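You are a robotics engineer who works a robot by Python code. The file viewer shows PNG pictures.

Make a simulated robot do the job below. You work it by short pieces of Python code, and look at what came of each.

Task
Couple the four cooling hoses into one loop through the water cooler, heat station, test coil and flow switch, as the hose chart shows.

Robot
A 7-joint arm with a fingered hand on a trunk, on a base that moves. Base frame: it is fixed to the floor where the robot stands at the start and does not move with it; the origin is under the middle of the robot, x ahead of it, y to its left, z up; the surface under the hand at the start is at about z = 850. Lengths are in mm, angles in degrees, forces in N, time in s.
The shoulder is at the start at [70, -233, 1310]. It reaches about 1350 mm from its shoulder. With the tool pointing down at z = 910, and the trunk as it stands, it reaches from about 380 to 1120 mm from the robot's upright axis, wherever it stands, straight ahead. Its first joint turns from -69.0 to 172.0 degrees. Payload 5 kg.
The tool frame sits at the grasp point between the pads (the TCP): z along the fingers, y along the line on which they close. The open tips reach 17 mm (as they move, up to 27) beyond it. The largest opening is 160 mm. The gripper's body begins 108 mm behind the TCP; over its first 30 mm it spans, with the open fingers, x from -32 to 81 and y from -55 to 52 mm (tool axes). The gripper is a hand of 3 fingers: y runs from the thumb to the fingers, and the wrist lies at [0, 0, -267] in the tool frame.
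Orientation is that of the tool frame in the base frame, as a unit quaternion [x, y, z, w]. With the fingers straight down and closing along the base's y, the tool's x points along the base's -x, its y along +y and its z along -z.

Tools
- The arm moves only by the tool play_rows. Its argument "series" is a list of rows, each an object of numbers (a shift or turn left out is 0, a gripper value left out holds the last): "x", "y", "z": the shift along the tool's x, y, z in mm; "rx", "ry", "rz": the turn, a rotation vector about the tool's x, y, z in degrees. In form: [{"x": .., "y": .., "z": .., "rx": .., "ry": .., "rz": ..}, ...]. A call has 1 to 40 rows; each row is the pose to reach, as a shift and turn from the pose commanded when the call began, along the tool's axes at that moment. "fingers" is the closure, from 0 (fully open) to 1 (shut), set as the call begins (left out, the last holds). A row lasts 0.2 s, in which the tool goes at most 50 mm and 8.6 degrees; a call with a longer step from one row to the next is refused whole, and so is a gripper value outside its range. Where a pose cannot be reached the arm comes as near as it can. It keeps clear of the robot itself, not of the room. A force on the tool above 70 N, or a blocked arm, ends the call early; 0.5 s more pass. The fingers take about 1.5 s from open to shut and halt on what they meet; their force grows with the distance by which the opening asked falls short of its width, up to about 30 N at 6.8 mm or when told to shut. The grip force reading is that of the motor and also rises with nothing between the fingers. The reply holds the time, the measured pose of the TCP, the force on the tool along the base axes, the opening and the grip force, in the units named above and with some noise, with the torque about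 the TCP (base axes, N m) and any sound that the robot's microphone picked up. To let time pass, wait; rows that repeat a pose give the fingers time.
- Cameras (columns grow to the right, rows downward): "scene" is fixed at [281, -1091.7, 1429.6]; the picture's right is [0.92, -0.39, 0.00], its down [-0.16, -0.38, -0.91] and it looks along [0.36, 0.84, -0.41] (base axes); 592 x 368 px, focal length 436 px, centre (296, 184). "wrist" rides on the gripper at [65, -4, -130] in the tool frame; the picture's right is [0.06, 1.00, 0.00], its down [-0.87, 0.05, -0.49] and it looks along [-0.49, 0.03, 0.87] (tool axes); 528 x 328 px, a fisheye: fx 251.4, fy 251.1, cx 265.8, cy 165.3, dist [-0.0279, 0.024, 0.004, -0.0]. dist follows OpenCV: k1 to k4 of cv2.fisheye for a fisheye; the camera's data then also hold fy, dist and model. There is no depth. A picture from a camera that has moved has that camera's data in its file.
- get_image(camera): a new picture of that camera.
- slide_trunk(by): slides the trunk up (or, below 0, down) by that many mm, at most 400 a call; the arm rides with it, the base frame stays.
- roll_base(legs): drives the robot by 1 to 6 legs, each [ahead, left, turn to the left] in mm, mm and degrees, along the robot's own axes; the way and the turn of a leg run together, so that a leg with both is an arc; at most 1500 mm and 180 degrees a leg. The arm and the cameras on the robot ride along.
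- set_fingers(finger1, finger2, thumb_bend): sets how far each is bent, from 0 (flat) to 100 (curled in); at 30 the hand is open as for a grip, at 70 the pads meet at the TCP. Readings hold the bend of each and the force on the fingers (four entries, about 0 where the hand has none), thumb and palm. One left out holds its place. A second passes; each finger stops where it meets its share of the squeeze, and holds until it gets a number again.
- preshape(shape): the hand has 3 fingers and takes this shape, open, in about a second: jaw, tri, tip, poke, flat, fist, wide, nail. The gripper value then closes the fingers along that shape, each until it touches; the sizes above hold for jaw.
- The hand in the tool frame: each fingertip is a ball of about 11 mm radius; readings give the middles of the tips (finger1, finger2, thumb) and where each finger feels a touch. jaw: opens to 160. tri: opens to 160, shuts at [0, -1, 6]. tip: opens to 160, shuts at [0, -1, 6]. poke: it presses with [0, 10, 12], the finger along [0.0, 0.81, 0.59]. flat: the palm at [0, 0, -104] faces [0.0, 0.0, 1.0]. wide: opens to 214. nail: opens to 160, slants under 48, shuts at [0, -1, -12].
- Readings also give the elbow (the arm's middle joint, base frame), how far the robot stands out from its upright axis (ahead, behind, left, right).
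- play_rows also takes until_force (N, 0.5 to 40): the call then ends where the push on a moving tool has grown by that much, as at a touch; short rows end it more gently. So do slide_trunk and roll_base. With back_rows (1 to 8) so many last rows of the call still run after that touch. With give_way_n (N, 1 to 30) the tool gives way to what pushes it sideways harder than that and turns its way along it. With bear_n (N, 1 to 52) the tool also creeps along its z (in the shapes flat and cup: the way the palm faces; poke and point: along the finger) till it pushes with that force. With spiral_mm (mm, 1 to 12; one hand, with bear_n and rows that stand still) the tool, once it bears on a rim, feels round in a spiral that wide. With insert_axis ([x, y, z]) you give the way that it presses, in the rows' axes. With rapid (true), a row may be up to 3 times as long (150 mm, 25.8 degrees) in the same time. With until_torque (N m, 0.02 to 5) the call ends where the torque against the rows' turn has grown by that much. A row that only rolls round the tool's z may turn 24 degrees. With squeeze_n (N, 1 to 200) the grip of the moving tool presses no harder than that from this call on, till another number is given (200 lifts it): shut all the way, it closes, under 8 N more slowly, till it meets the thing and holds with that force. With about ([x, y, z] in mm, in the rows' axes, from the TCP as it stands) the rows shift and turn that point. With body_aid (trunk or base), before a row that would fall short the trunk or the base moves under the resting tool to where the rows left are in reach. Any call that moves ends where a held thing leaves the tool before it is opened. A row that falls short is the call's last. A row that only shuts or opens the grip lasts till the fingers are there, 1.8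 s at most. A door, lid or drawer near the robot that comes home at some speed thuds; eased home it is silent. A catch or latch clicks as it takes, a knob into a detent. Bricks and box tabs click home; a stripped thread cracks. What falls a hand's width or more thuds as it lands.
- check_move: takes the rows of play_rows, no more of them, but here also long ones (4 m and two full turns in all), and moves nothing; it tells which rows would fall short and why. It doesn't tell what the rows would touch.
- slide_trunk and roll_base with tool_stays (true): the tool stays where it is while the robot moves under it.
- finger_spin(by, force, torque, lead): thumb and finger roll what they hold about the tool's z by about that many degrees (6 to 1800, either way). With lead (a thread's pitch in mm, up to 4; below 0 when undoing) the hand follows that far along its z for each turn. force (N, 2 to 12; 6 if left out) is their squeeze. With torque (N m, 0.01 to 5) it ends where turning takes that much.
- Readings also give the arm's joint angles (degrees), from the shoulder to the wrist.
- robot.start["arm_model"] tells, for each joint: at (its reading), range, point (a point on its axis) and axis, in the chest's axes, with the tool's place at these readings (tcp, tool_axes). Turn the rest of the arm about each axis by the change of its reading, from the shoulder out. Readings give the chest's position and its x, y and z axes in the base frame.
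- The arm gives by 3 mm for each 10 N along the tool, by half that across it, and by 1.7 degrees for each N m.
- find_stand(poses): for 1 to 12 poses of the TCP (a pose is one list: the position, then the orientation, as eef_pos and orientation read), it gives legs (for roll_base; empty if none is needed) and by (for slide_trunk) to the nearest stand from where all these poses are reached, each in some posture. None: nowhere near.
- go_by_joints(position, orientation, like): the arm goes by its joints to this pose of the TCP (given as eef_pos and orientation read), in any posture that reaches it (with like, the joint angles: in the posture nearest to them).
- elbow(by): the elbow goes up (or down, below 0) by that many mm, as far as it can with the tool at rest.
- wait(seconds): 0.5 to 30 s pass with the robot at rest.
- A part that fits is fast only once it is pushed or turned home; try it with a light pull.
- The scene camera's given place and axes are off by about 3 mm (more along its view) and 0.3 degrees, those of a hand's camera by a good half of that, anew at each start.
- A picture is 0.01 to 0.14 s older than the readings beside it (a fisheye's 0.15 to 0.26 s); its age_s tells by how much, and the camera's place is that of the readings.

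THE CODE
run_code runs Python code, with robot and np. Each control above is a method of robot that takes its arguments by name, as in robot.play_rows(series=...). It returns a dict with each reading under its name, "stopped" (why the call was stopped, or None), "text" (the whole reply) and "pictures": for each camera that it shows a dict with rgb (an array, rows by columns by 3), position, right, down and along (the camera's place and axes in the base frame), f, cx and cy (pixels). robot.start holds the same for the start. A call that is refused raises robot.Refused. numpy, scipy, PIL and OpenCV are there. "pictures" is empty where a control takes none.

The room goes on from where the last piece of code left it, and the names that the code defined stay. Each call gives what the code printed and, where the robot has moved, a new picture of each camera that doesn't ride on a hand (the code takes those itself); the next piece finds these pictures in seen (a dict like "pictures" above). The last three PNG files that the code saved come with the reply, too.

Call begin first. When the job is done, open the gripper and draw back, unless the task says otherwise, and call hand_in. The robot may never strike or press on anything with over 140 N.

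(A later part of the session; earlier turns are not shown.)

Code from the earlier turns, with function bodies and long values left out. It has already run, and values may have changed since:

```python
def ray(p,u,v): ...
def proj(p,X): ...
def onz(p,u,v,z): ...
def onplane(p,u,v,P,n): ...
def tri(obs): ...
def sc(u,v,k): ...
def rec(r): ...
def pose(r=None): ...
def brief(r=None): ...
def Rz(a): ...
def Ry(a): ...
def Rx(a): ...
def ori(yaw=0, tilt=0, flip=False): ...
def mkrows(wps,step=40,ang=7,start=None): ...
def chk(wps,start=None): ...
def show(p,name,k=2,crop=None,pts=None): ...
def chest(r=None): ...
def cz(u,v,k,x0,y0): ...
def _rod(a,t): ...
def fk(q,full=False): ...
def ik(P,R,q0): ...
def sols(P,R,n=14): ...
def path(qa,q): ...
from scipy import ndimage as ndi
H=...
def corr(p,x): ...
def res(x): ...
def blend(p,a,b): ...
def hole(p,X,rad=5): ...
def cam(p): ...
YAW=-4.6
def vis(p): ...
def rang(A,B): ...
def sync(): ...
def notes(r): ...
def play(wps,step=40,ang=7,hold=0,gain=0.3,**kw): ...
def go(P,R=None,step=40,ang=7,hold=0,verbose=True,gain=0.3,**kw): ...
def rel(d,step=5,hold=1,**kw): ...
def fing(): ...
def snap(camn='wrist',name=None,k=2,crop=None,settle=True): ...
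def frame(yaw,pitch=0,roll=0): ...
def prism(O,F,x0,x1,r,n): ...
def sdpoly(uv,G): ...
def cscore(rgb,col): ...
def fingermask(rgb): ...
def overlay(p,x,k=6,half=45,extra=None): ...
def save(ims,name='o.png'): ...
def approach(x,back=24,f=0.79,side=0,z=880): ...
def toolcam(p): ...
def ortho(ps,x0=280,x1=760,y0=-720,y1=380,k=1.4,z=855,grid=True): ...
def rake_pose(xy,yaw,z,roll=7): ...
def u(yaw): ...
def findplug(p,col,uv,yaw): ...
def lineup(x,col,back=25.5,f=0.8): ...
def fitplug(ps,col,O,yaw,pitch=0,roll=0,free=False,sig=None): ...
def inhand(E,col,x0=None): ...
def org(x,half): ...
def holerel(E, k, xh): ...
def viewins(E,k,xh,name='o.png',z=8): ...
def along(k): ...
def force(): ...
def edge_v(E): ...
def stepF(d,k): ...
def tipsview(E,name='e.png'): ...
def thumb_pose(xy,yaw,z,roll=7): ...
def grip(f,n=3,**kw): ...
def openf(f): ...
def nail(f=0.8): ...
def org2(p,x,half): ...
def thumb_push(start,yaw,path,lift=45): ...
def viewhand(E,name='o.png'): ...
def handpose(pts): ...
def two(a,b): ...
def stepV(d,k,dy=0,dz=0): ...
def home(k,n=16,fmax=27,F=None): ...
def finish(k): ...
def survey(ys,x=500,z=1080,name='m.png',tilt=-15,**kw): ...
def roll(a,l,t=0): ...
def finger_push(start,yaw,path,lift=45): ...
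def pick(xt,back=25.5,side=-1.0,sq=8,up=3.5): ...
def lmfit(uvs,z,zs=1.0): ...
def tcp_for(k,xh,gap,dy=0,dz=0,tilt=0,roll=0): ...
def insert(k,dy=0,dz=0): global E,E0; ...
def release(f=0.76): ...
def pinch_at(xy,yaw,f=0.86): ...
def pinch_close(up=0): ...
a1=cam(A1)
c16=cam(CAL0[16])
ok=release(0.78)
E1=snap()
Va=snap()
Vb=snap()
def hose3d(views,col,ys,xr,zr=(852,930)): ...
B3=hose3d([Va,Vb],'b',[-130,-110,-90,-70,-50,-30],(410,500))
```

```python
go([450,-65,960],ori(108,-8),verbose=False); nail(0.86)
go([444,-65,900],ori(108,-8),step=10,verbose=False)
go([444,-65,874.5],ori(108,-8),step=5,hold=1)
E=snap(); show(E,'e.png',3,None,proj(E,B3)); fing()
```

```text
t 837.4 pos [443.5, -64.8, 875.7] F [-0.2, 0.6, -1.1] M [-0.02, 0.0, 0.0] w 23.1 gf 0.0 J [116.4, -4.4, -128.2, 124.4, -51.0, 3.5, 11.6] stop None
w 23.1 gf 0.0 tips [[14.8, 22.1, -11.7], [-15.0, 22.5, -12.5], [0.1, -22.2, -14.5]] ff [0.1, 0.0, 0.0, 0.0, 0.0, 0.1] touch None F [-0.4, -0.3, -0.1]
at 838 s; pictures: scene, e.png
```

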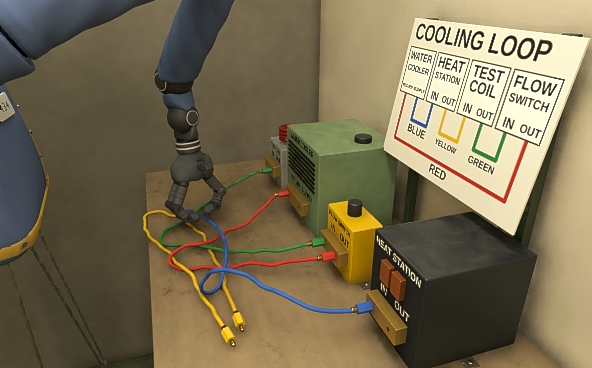

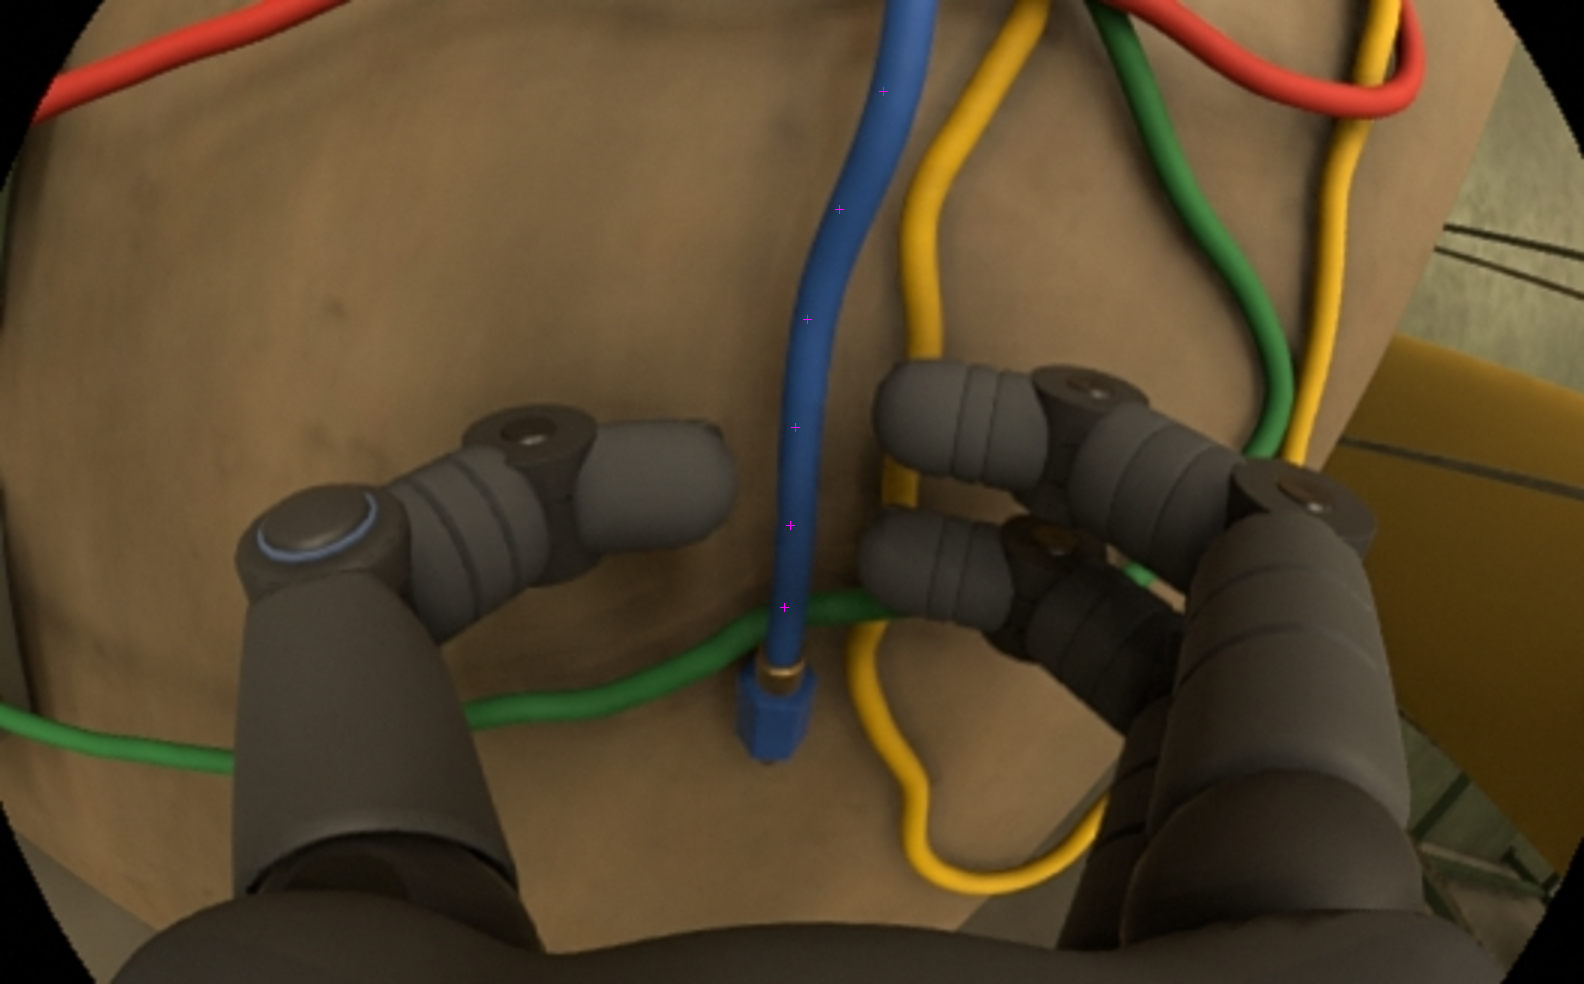

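```python
rel([0,0,-2],verbose=False)
grip(1.0,8,squeeze_n=8); fing()
rel([0,0,60],step=6); E1=snap(); S1=snap('scene')
go([560,-70,940],ori(78,-12),step=8,ang=3,hold=1); E2=snap(); S2=snap('scene')
save([show(e,None,2,(60,0,480,328)) for e in (E1,E2)]); save([show(s,None,3,(130,130,400,368)) for s in (S1,S2)],'s.png')
```

```text
w 0.0 gf 8.3 tips [[14.8, 8.9, -11.1], [-15.0, 9.2, -10.8], [0.0, -13.4, -11.8]] ff [0.0, 0.1, 0.0, 0.0, 0.0, 0.1] touch None F [0.6, -0.9, -0.4]
t 843.5 pos [442.1, -63.8, 931.4] F [0.0, 1.0, -0.4] M [-0.01, -0.01, -0.02] w 0.0 gf 7.6 J [121.4, -2.4, -124.6, 126.0, -52.3, 9.0, 11.9] stop None
t 847.4 pos [559.3, -70.3, 939.5] F [0.9, 0.1, -0.2] M [0.01, -0.01, -0.06] w 0.0 gf 7.7 J [118.8, -0.9, -127.6, 109.7, -57.2, 21.0, 25.3] stop None
at 848 s; pictures: scene, o.png, s.png
```

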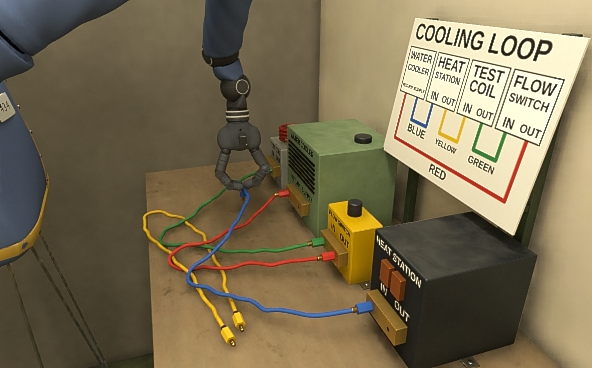

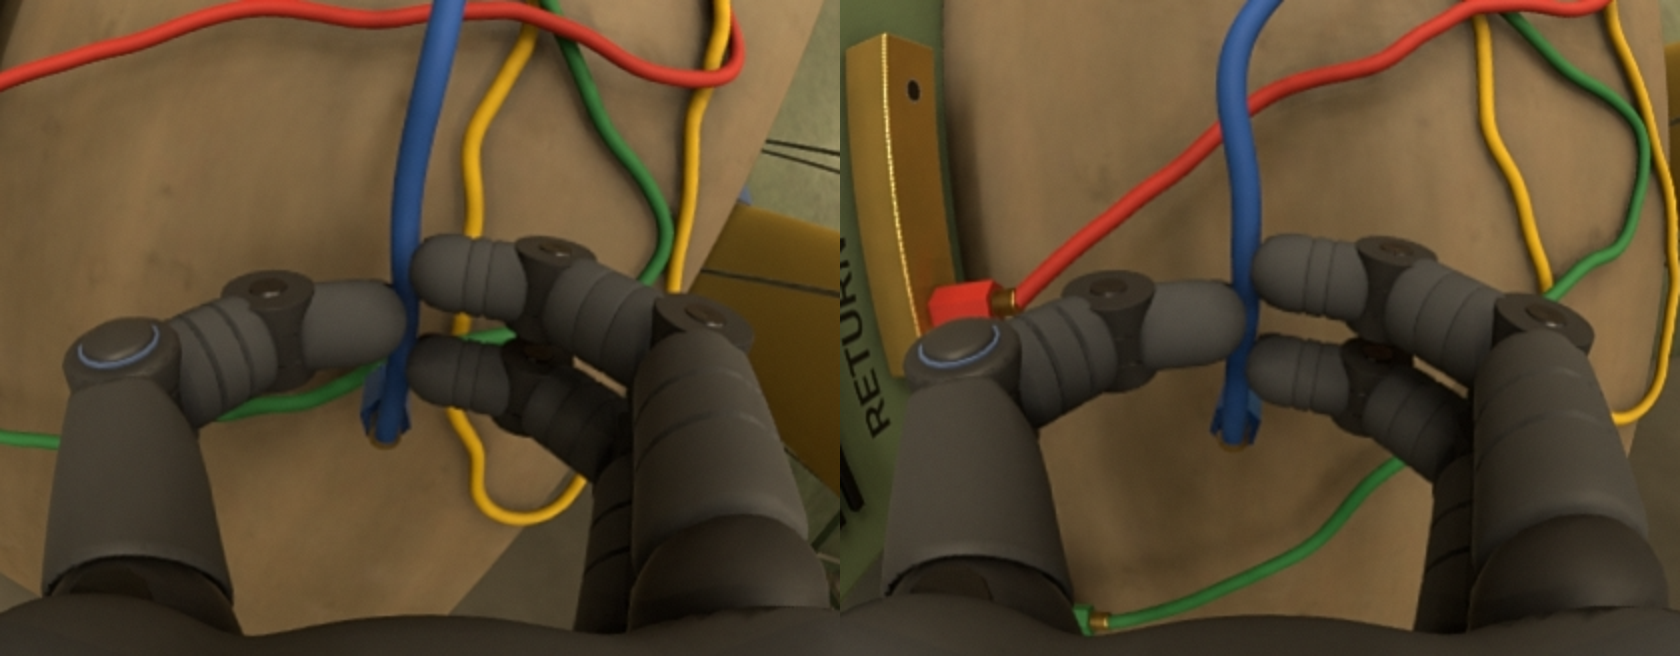

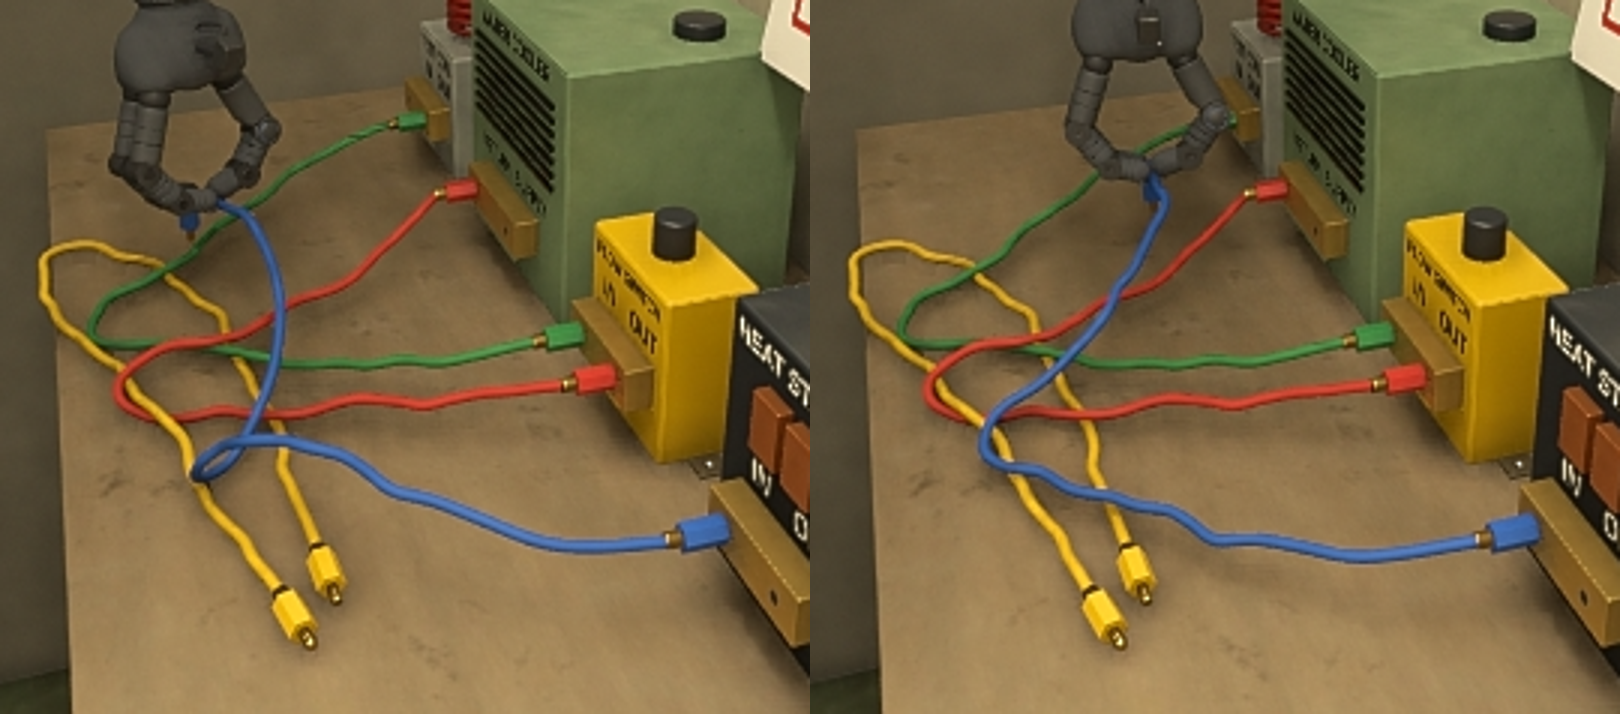

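```python
yw=72; R=ori(yw,-20); tip=np.array([575,22,853.]); off=52*u(yw)+[0,0,-15]
go(tip+[0,0,66]-off,R,step=6,ang=2,hold=3,verbose=False); E1=snap()
W=[(tip+[0,0,50]-6*u(yw)-off,R)]+[(tip+52*(-np.cos(np.radians(f))*u(yw)+[0,0,np.sin(np.radians(f))])-off-[0,0,2],R) for f in (70,55,40,25,12)]
play(W,step=3,hold=1,until_force=5); brief(); E2=snap()
openf(0.74); E3=snap()
rel([0,0,70],step=10)
save([show(e,None,2,(140,20,400,320)) for e in (E1,E2,E3)])
go([555,-45,960],ori(72),hold=1); E=snap(); show(E,'e.png',2);
```

```text
t 860.0 pos [543.7, -76.8, 876.3] F [0.3, -0.6, 0.1] M [-0.04, -0.01, 0.01] w 0.0 gf 7.8 J [111.6, -5.1, -128.6, 104.3, -63.9, 22.4, 29.1] stop None
t 865.2 pos [543.9, -75.1, 947.3] F [0.3, 0.0, 1.2] M [-0.01, -0.01, 0.0] w 41.4 gf 0.0 J [117.1, -3.5, -125.3, 106.4, -66.0, 27.1, 28.6] stop None
t 866.2 pos [555.8, -44.4, 961.5] F [-0.5, 0.4, 0.0] M [0.03, -0.03, 0.0] w 41.4 gf 0.2 J [116.7, 7.1, -120.7, 114.3, -55.7, 13.6, 31.7] stop None
at 867 s; pictures: scene, o.png, e.png
```

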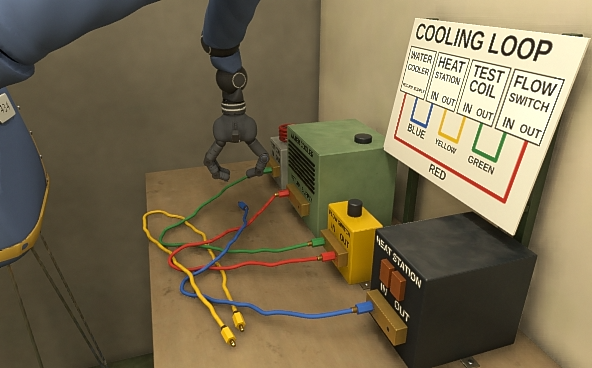

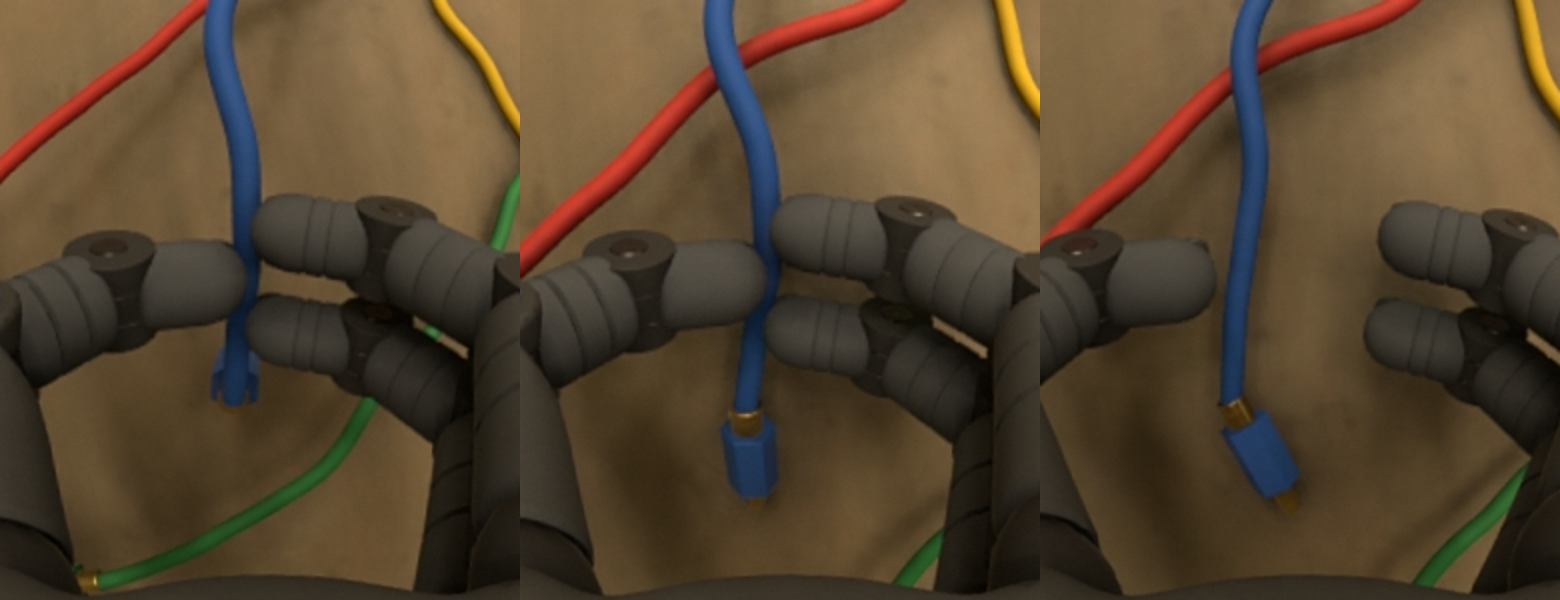

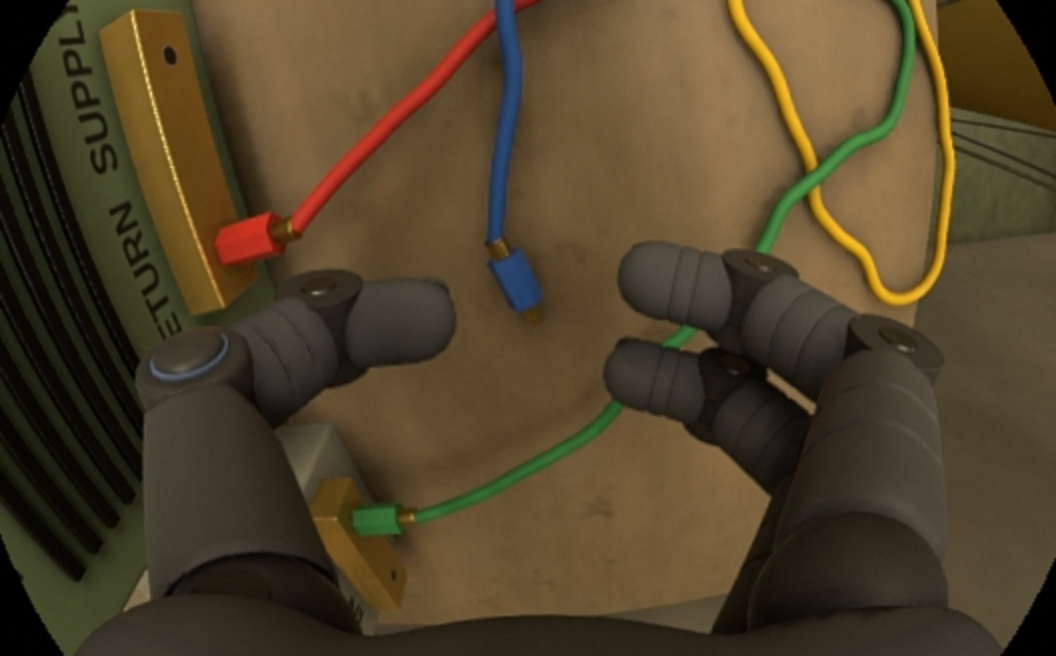

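```python
xb1=findplug(E,'b',(526/2,305/2),103); print(xb1)
x3=fitplug([E,E3],'b',xb1[:3],xb1[3],sig=[20,20,20,20,30,30]); print(x3)
xt=lineup(xb1,'b',back=25.5)
```

```text
[570.78   3.78 858.   100.06  -0.    -0.15]
[569.94   5.11 857.23 101.83   5.77  -3.69]
t 871.1 pos [575.0, -21.5, 889.5] F [0.3, 0.2, 0.3] M [0.02, 0.02, 0.04] w 32.9 gf 0.0 J [112.8, 2.6, -126.1, 109.1, -50.3, 10.7, 3.0] stop None
[570.33   3.87 858.   101.09  -0.     0.43]
t 872.3 pos [574.4, -22.4, 871.7] F [-0.3, -0.8, -1.3] M [0.03, 0.02, 0.01] w 32.9 gf 0.0 J [111.8, 1.9, -127.6, 108.5, -48.9, 9.8, 1.4] stop None
rel [ 25.7   -0.78 -13.71  -1.23  -0.     0.25]
at 873 s; pictures: scene, o.png
```

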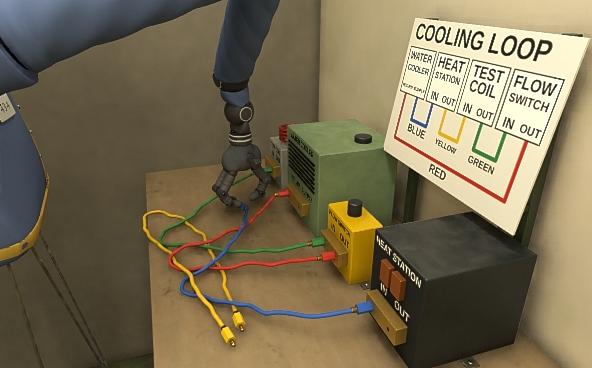

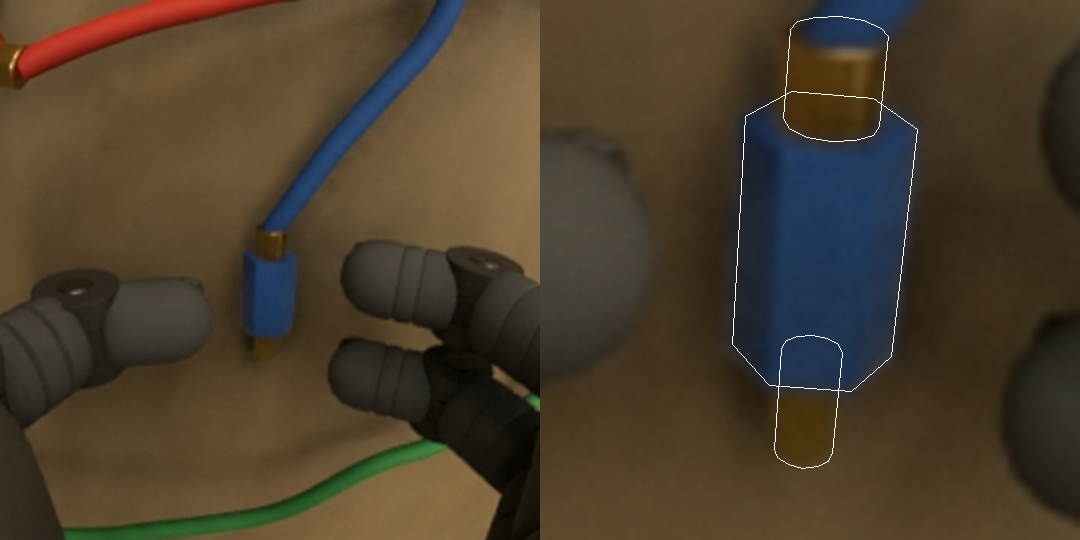

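```python
ok=pick(xt,back=25.5);print(ok)
if ok:
    xh=np.array([26.5,-1.3,4,-0.8,0,0])
    P,R=tcp_for('SUP',xh,25,tilt=2.5)
    go([572,-30,950],ori(85),step=10,ang=4,verbose=False)
    go([595,-110,960],ori(35),step=10,ang=4,verbose=False)
    go([610,-168,945],R,step=10,ang=4,verbose=False)
    go(P,R,step=6,hold=1); fing()
    E=snap(); viewhand(E)
```

```text
NOTE ["stopped in row 10: the force on the tool changed by as much as was asked; the commanded pose now lies on the row's line, as far along as the tool got"]
touch z 847.4
w 6.3 gf 4.3 tips [[16.0, 8.5, -11.2], [-15.2, 15.2, -10.8], [0.0, -20.1, -12.7]] ff [0.2, 3.4, 0.0, 0.0, 6.4, 0.1] touch [None, [-18.2, 8.2, -5.6], [1.3, -12.1, -6.5]] F [-0.9, -0.5, 2.2]
w 4.8 gf 5.1 tips [[15.0, 9.0, -9.7], [-15.2, 15.2, -10.8], [0.2, -19.2, -12.8]] ff [1.1, 3.2, 0.1, 0.0, 7.1, 0.0] touch [[13.4, -0.5, -5.8], [-17.8, 7.0, -4.7], [1.4, -11.1, -6.3]] F [-0.1, -0.4, 0.0]
w 4.3 gf 15.5 tips [[15.6, 7.9, -10.1], [-15.6, 15.0, -10.9], [0.2, -19.2, -12.8]] ff [4.4, 6.8, 0.0, 0.0, 14.6, 0.0] touch [[12.7, 1.0, -4.9], [-18.9, 7.3, -4.6], [2.2, -11.0, -4.9]] F [-0.5, -0.5, -0.2]
True
t 891.5 pos [612.9, -165.5, 904.1] F [0.2, -0.3, 0.4] M [0.0, 0.02, -0.01] w 3.1 gf 15.1 J [108.9, 20.0, -121.4, 113.6, -61.2, 4.2, 94.1] stop None
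w 3.1 gf 15.1 tips [[15.6, 7.9, -10.1], [-15.6, 15.0, -10.9], [0.4, -19.3, -13.0]] ff [8.9, 7.7, 0.1, 0.1, 16.9, 0.1] touch [[12.8, 1.1, -3.5], [-17.7, 6.6, -4.5], [1.7, -11.0, -3.7]] F [0.2, -0.3, 0.4]
at 892 s; pictures: scene, o.png
```

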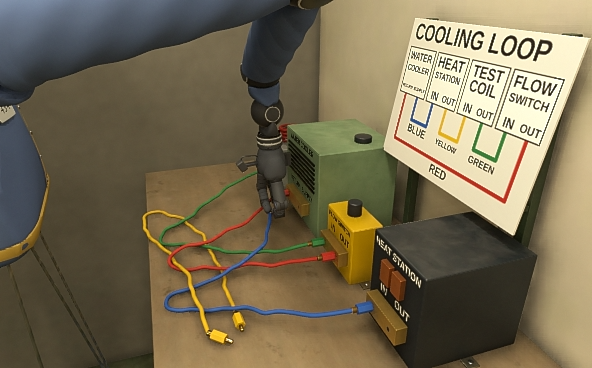

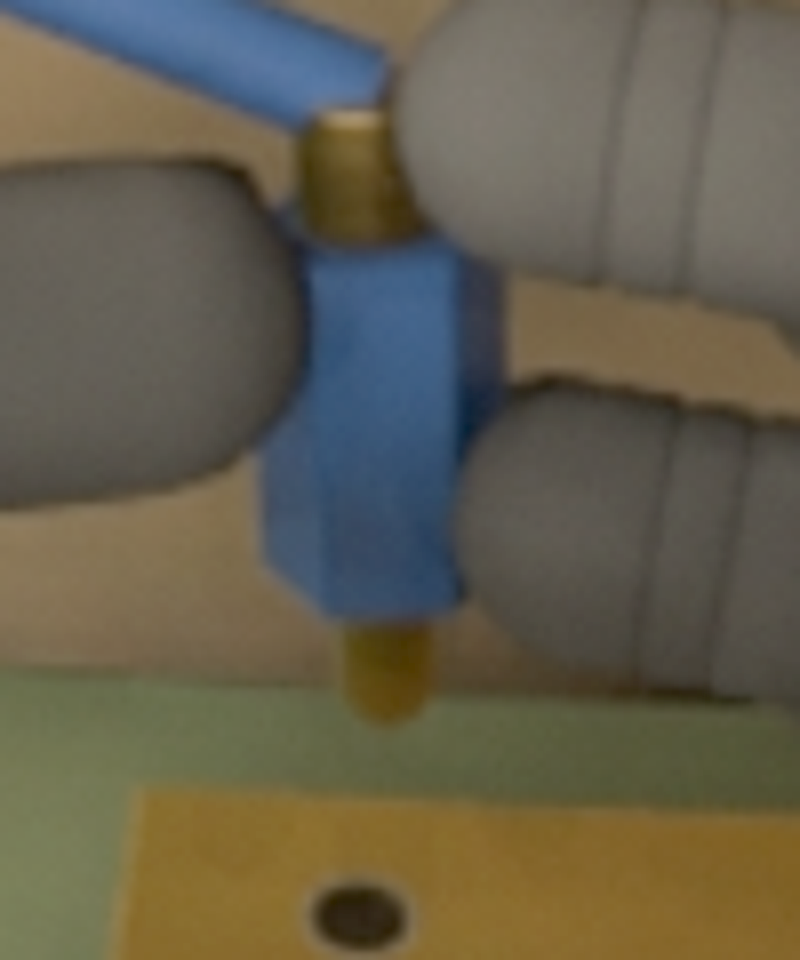

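```python
import inspect
E=snap(); viewhand(E); brief(); fing()
```

```text
t 892.5 pos [613.0, -165.4, 904.2] F [0.6, 0.7, 0.0] M [-0.01, 0.03, 0.01] w 3.1 gf 15.5 J [108.9, 20.0, -121.4, 113.6, -61.2, 4.2, 94.1] stop None
w 3.1 gf 15.5 tips [[15.6, 7.9, -10.1], [-15.6, 15.0, -10.9], [0.4, -19.3, -13.0]] ff [9.1, 7.7, 0.1, 0.1, 16.9, 0.0] touch [[12.3, 0.8, -3.1], [-17.6, 6.1, -4.4], [1.4, -11.0, -3.9]] F [0.6, 0.7, 0.0]
at 892 s; pictures: scene, o.png
```

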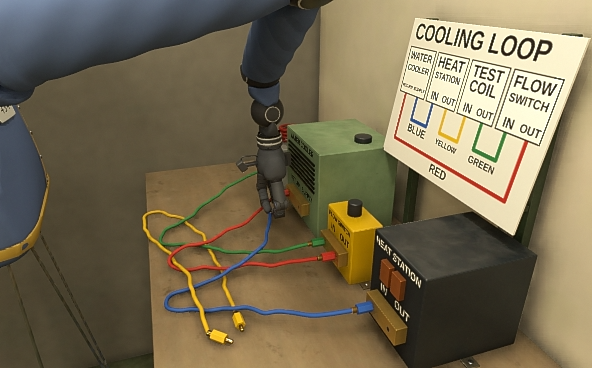

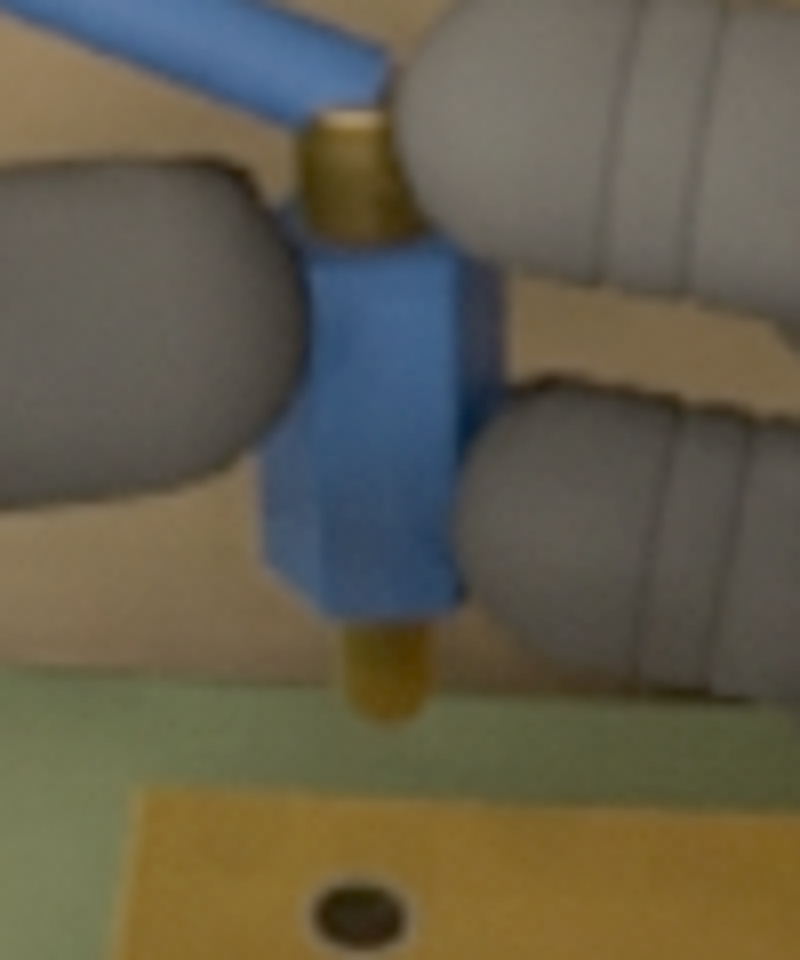

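```python
xh=handpose([(355,118),(382,258),(390,617),(388,727)])
print(xh)
print(tcp_for('SUP',xh,6,dz=0.5,tilt=2.5+xh[4]))
```

```text
touch [[ 11.97   0.83  -2.73]
 [-18.17   6.13  -4.83]
 [  1.97 -10.67  -3.73]]
[24.87 -0.41  4.89  5.24  4.37  0.  ] [ 0.3 -2.4 -0.8  2.7  0.9 -0.4 -0.4  0.2 -0.7  0.4]
[24.87 -0.41  4.89  5.24  4.37  0.  ]
(array([ 634.56, -164.25,  902.6 ]), array([[-0.98,  0.17,  0.04],
       [ 0.17,  0.99, -0.  ],
       [-0.04,  0.  , -1.  ]]))
at 894 s; pictures: scene
```

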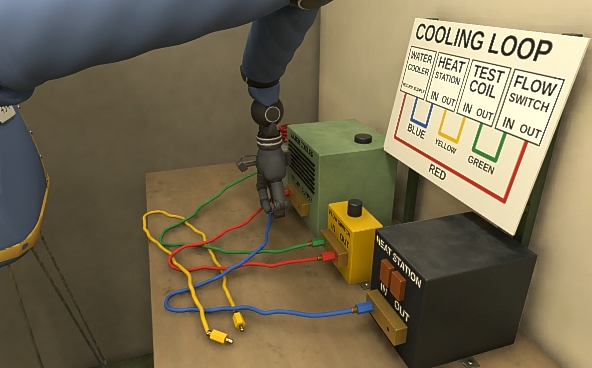

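```python
xh2=xh.copy(); xh2[3]=3.0
P,R=tcp_for('SUP',xh2,6,dz=0.5,tilt=2.5+xh[4]); P[1]-=0.6
go(P,R,step=5,ang=3,hold=2)
E=snap(); viewins(E,'SUP',xh); fing()
```

```text
t 895.5 pos [634.1, -165.7, 902.8] F [-0.1, -0.2, -1.6] M [0.01, 0.0, -0.01] w 3.1 gf 15.2 J [108.1, 20.1, -121.1, 110.9, -61.4, 4.7, 95.3] stop None
w 3.1 gf 15.1 tips [[15.6, 7.9, -10.1], [-15.6, 15.0, -10.9], [0.4, -19.3, -13.0]] ff [9.1, 7.6, 0.0, 0.0, 17.0, 0.0] touch [[11.9, 0.9, -2.7], [-18.0, 6.1, -5.2], [2.2, -10.3, -3.6]] F [1.1, -0.4, 1.2]
at 896 s; pictures: scene, o.png
```

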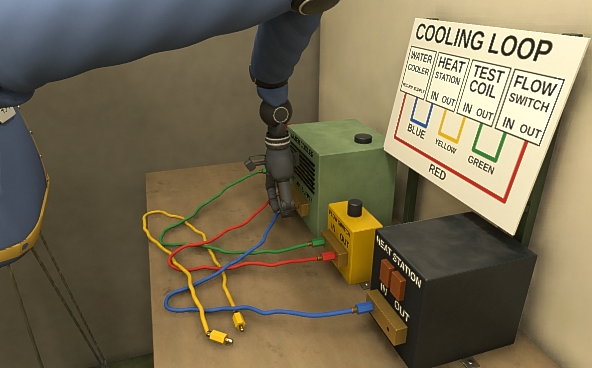

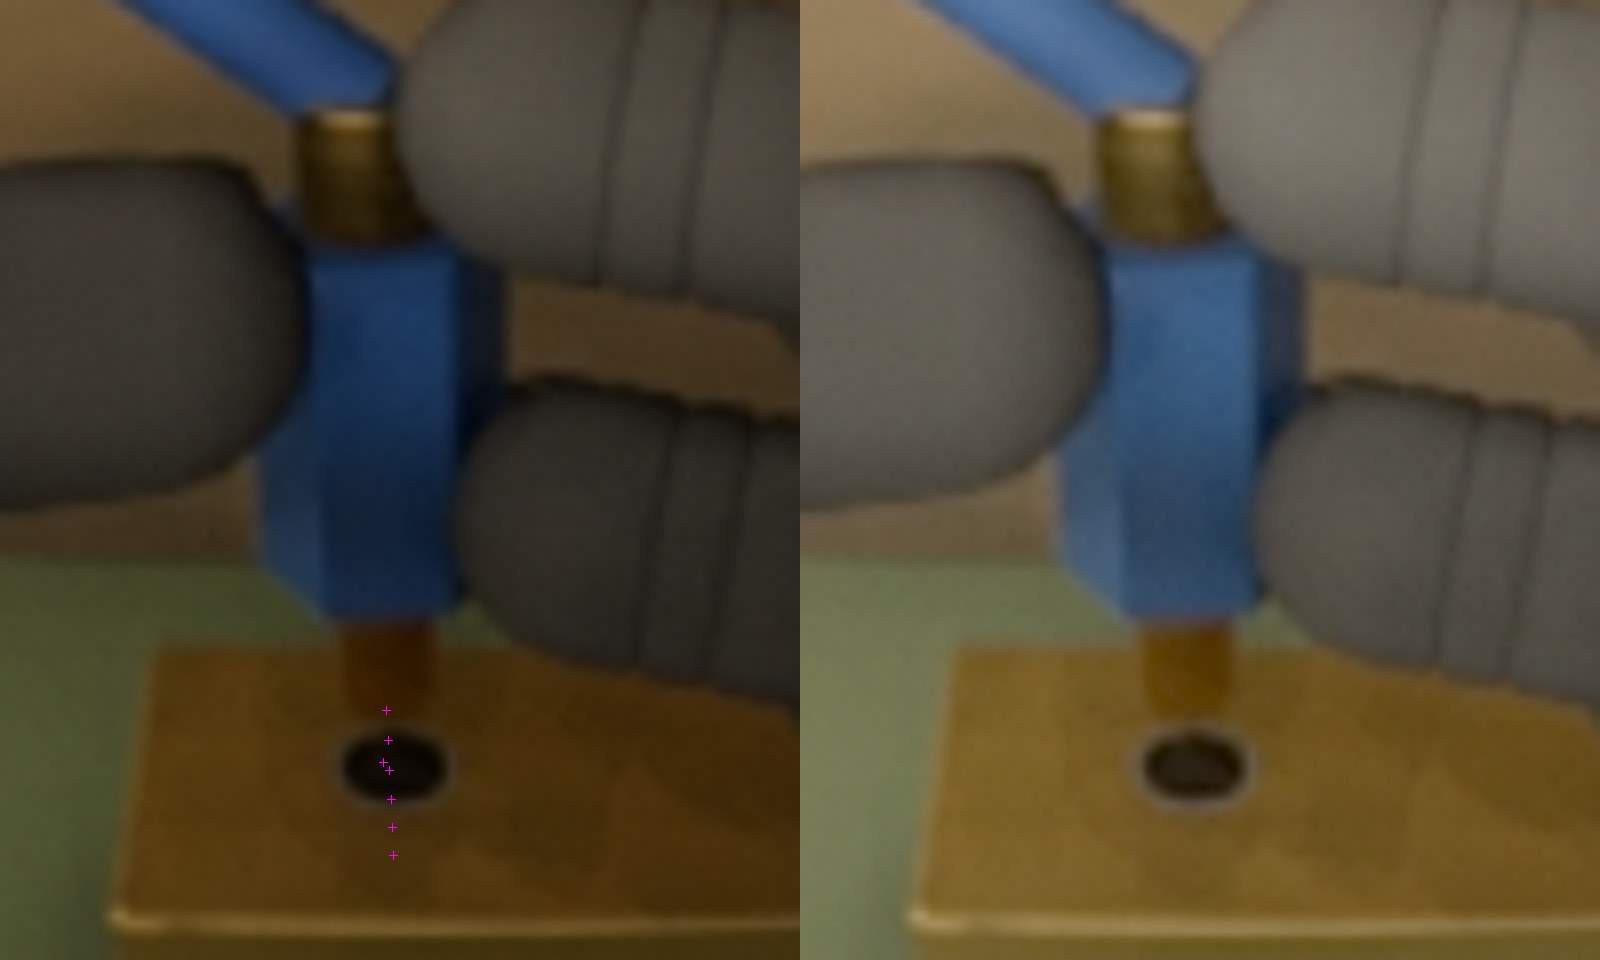

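```python
insert('SUP',0.3,0)
E=snap(); viewins(E,'SUP',xh); fing()
```

```text
NOTE ["stopped in row 13: the force on the tool changed by as much as was asked; the commanded pose now lies on the row's line, as far along as the tool got"]
[ 4.32 -0.13  0.36] [-1.95  0.66 -0.95]
w 1.8 gf 21.9 tips [[15.1, 8.0, -9.8], [-15.6, 15.0, -10.9], [-0.1, -17.7, -11.3]] ff [11.9, 11.5, 0.1, 0.0, 23.6, 0.0] touch [[12.3, 1.4, -2.6], [-18.7, 6.0, -3.7], [1.9, -11.0, -4.7]] F [-1.5, 0.6, -1.7]
+1.5 +0.0 -0.3 [ 4.51 -0.01  0.36] [-4.24  0.53 -1.34] [-2.0, -4.5, -3.3] 1.1
+1.5 +0.0 -0.3 [ 4.79 -0.17  0.21] [-8.16  0.75  0.53] [-1.7, -3.3, -3.1] 1.1
+1.5 +0.0 +0.0 [5.43 0.67 0.41] [-10.78   1.37   1.16] [-2.4, -4.1, -3.2] 1.1
+1.5 +0.3 +0.0 [7.55 0.36 1.41] [-9.4   0.38  1.95] [-2.8, -4.1, -3.5] 1.1
+1.5 +0.0 +0.4 [7.68 0.53 1.76] [-14.34  -0.53   0.  ] [-1.8, -3.8, -2.7] 1.1
+1.5 +0.0 +0.0 [6.73 0.14 0.78] [-17.73  -0.05   0.36] [-1.8, -4.6, -4.5] 1.1
+1.5 +0.0 +0.0 [7.22 0.07 0.76] [-21.35   0.6    1.7 ] [-3.7, -4.8, -4.1] 1.1
+1.5 +0.0 +0.3 [9.76 0.99 1.26] [-22.65   0.09   2.64] [-2.6, -4.7, -4.3] 1.1
+1.5 +0.0 +0.5 [10.08  0.91  1.38] [-24.19   1.     0.94] [-3.7, -3.9, -4.6] 1.1
+1.5 +0.0 +0.0 [12.52  1.89  1.78] [-26.48   0.66   1.26] [-3.8, -4.8, -3.9] 1.1
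+1.5 +0.0 +0.3 [13.45  1.45  1.46] [-29.61   0.28   2.49] [-2.9, -4.0, -4.2] 1.3
home False
w 1.3 gf 26.1 tips [[14.4, 8.5, -9.9], [-14.7, 12.5, -11.5], [-0.1, -17.7, -11.3]] ff [17.7, 16.9, 0.1, 0.1, 30.9, 0.1] touch [[13.2, 1.9, -2.9], [-17.2, 6.6, -4.0], [2.4, -11.0, -4.2]] F [-29.6, 2.7, 3.3]
w 1.3 gf 25.8 tips [[14.4, 8.5, -9.9], [-14.7, 12.5, -11.5], [-0.1, -17.7, -11.3]] ff [17.6, 16.9, 0.0, 0.0, 31.0, 0.1] touch [[13.1, 1.9, -2.4], [-17.0, 6.6, -3.7], [3.2, -10.6, -3.9]] F [-30.1, 3.0, 2.4]
at 910 s; pictures: scene, o.png
```

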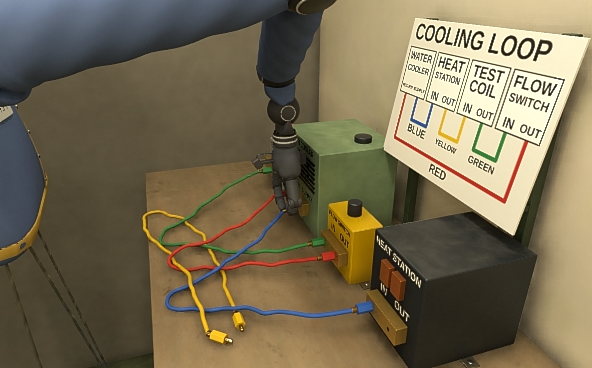

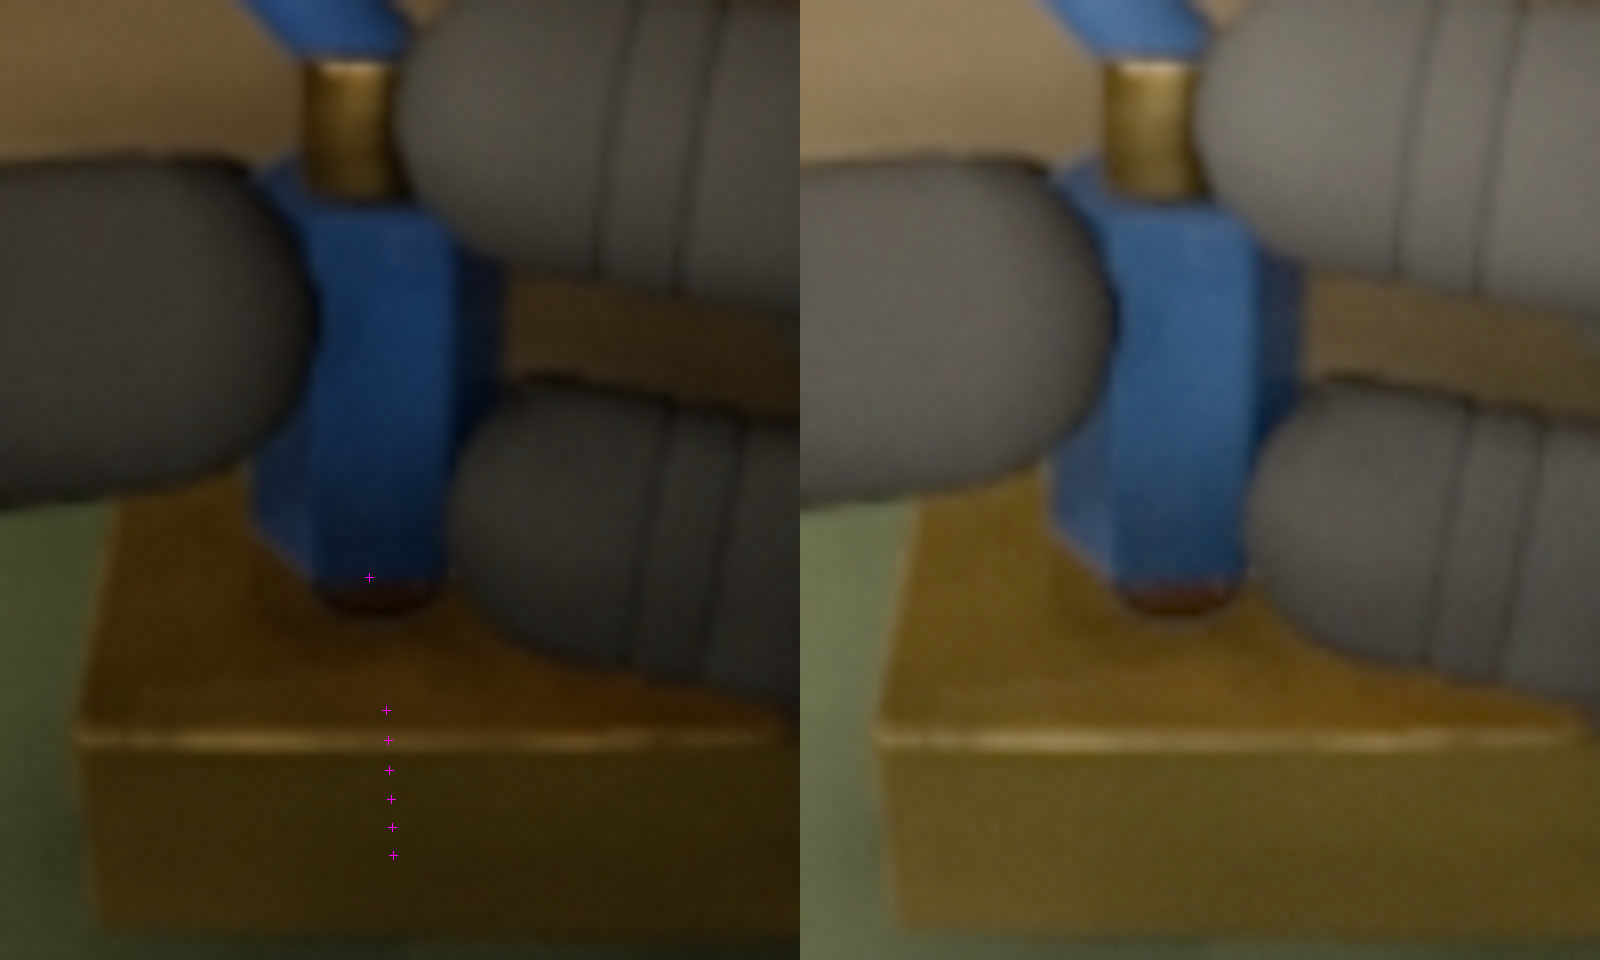

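```python
U=u(YAW)
for i in range(10):
    r=rel(-1.5*U,step=2,hold=3,verbose=False)
    r=robot.wait(seconds=0.5)
    F=np.array(r['force']) if 'force' in r else None
    print(i,np.round(r['eef_pos'],1),F)
    if F is not None and F@U>-3: break
E=snap(); viewins(E,'SUP',xh); fing()
```

```text
0 [ 653.8 -166.   903.8] None
1 [ 653.8 -166.1  904. ] None
2 [ 653.8 -166.   903.9] None
3 [ 653.7 -166.1  904. ] None
4 [ 653.6 -166.2  904.2] None
5 [ 652.6 -166.6  904.3] None
6 [ 652.4 -166.8  904.8] None
7 [ 651.4 -166.   904.9] None
8 [ 648.8 -165.8  903.2] None
9 [ 648.5 -165.7  903.1] None
w 0.7 gf 26.2 tips [[14.4, 8.5, -9.9], [-15.4, 14.6, -10.5], [-0.1, -17.7, -11.3]] ff [18.6, 12.6, 0.0, 0.1, 28.2, 0.0] touch [[11.9, 1.6, -3.4], [-18.6, 5.9, -3.6], [3.0, -10.2, -3.8]] F [5.8, 3.3, -0.1]
at 925 s; pictures: scene, o.png
```

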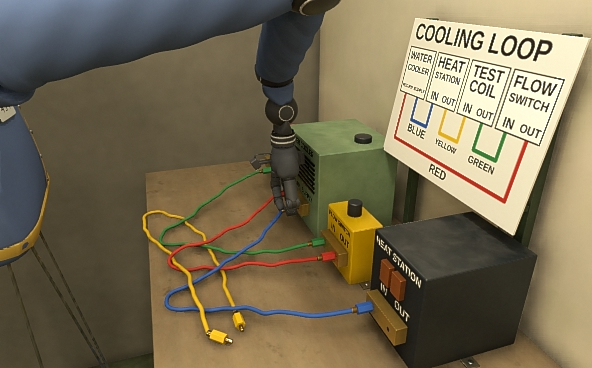

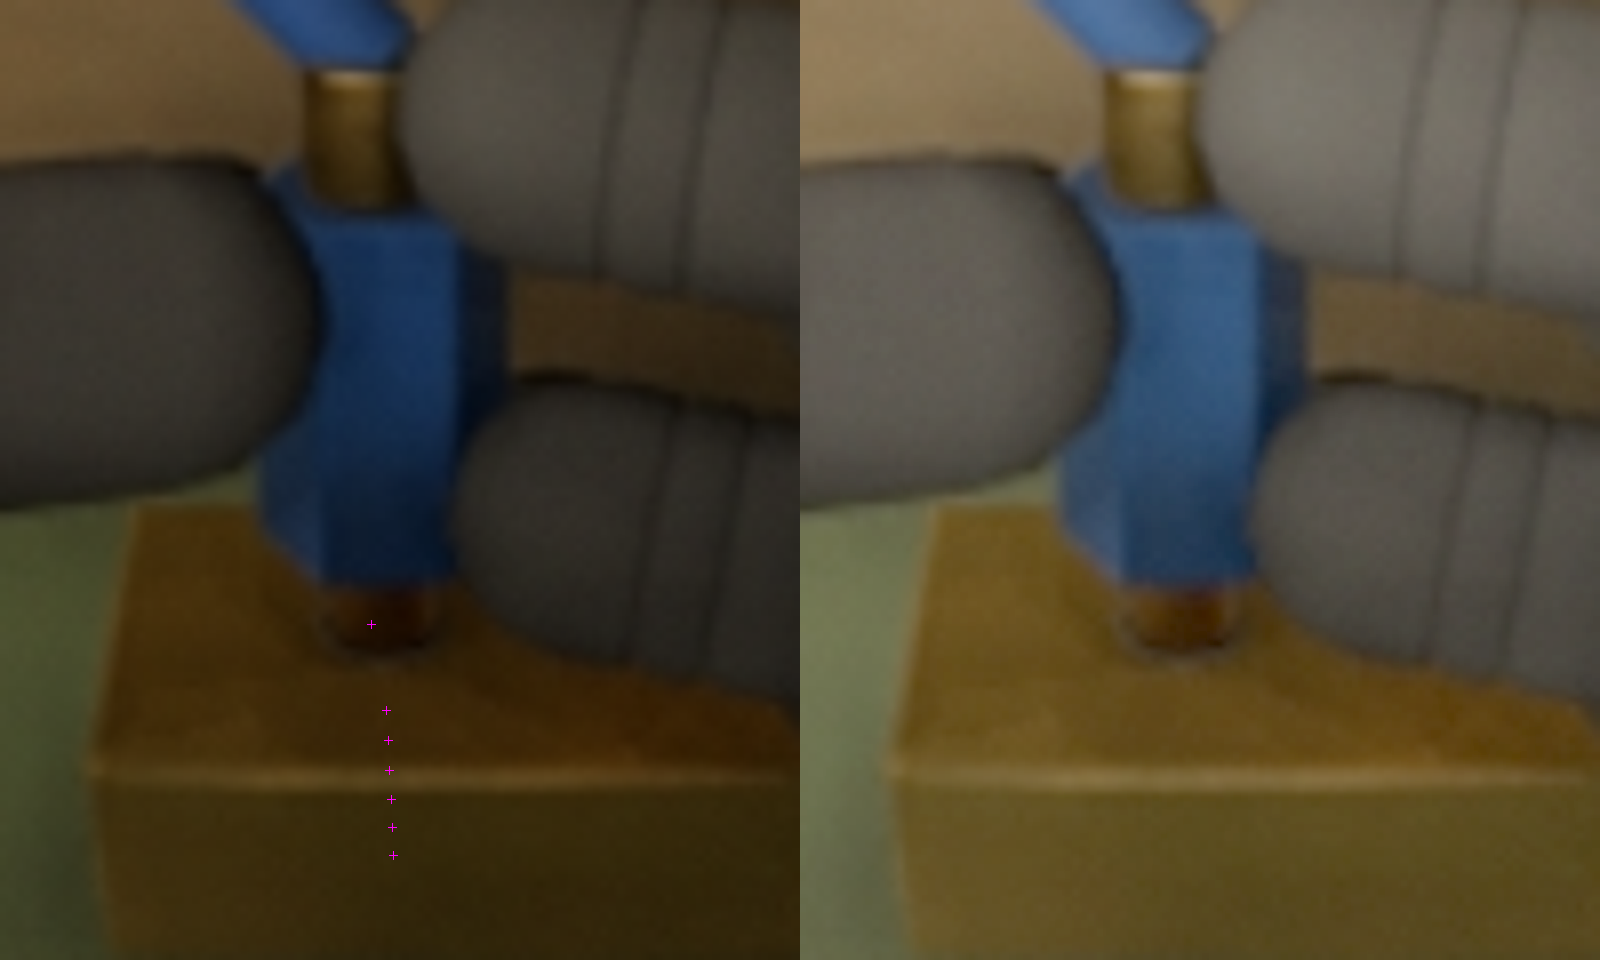

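```python
print([k for k in r.keys()])
fk=[k for k in r.keys() if 'force' in k]; print({k:r[k] for k in fk})
```

```text
['stopped', 'text', 'clock', 'eef_pos', 'orientation', 'ft_force', 'mean force', 'moment', 'gripper_width', 'gripper_force', 'shape', 'bend', 'finger forces', 'fingertips', 'touch', 'joint angles', 'elbow', 'trunk travel left (down, up)', 'robot x, y, heading', 'stands out', 'chest position', 'chest axes', 'pictures']
{'ft_force': [5.4, 3.7, -1.4], 'mean force': [5.72, 2.52, -0.74], 'gripper_force': 26.2, 'finger forces': [18.5, 12.5, 0.0, 0.1, 28.1, 0.1]}
at 925 s; pictures: none, as the robot has not moved
```

```python
def stepU(d,dy=0,dz=0):
    U=u(YAW); V=np.array([-U[1],U[0],0])
    rel(d*U+dy*V+np.array([0,0,dz]),step=2,hold=2,verbose=False)
    r=robot.wait(seconds=0.5)
    F=np.array(r['mean force']); 
    print('%+.1f'%d,np.round(r['eef_pos'],1),'F',np.round([F@U,F@V,F[2]],1),'gf',r['gripper_force'],[l for l in r['text'].split('\n') if 'sound' in l.lower() or 'click' in l.lower()])
    return np.array([F@U,F@V,F[2]])
F=np.array([5.7,3,-0.7])
for i in range(12):
    F=stepU(1.5,dy=np.clip(F[1]*0.15,-.5,.5) if abs(F[1])>1.5 else 0,dz=np.clip(F[2]*0.15,-.5,.5) if abs(F[2])>1.5 else 0)
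    if F[0]<-14: break
E=snap(); viewins(E,'SUP',xh); fing()
```

```text
+1.5 [ 648.5 -165.5  902.9] F [ 2.7  1.7 -0. ] gf 25.9 []
+1.5 [ 648.6 -165.6  902.7] F [-3.2  2.4  0.4] gf 25.9 []
+1.5 [ 649.  -165.7  903.8] F [-7.2  1.9  0.8] gf 26.0 []
+1.5 [ 650.9 -165.6  903.2] F [-9.   0.7  1.8] gf 25.3 []
+1.5 [ 650.9 -165.6  903.1] F [-11.4   1.1   1.2] gf 26.0 []
+1.5 [ 651.9 -165.7  904.3] F [-16.    1.1  -1.5] gf 26.0 []
w 0.7 gf 26.0 tips [[14.4, 8.5, -9.9], [-14.7, 13.4, -11.0], [-0.1, -17.7, -11.3]] ff [16.4, 13.3, 0.1, 0.0, 27.5, 0.0] touch [[14.3, 1.5, -2.9], [-18.7, 5.8, -2.5], [1.6, -10.0, -4.8]] F [-14.9, 2.1, -1.3]
at 932 s; pictures: scene, o.png
```

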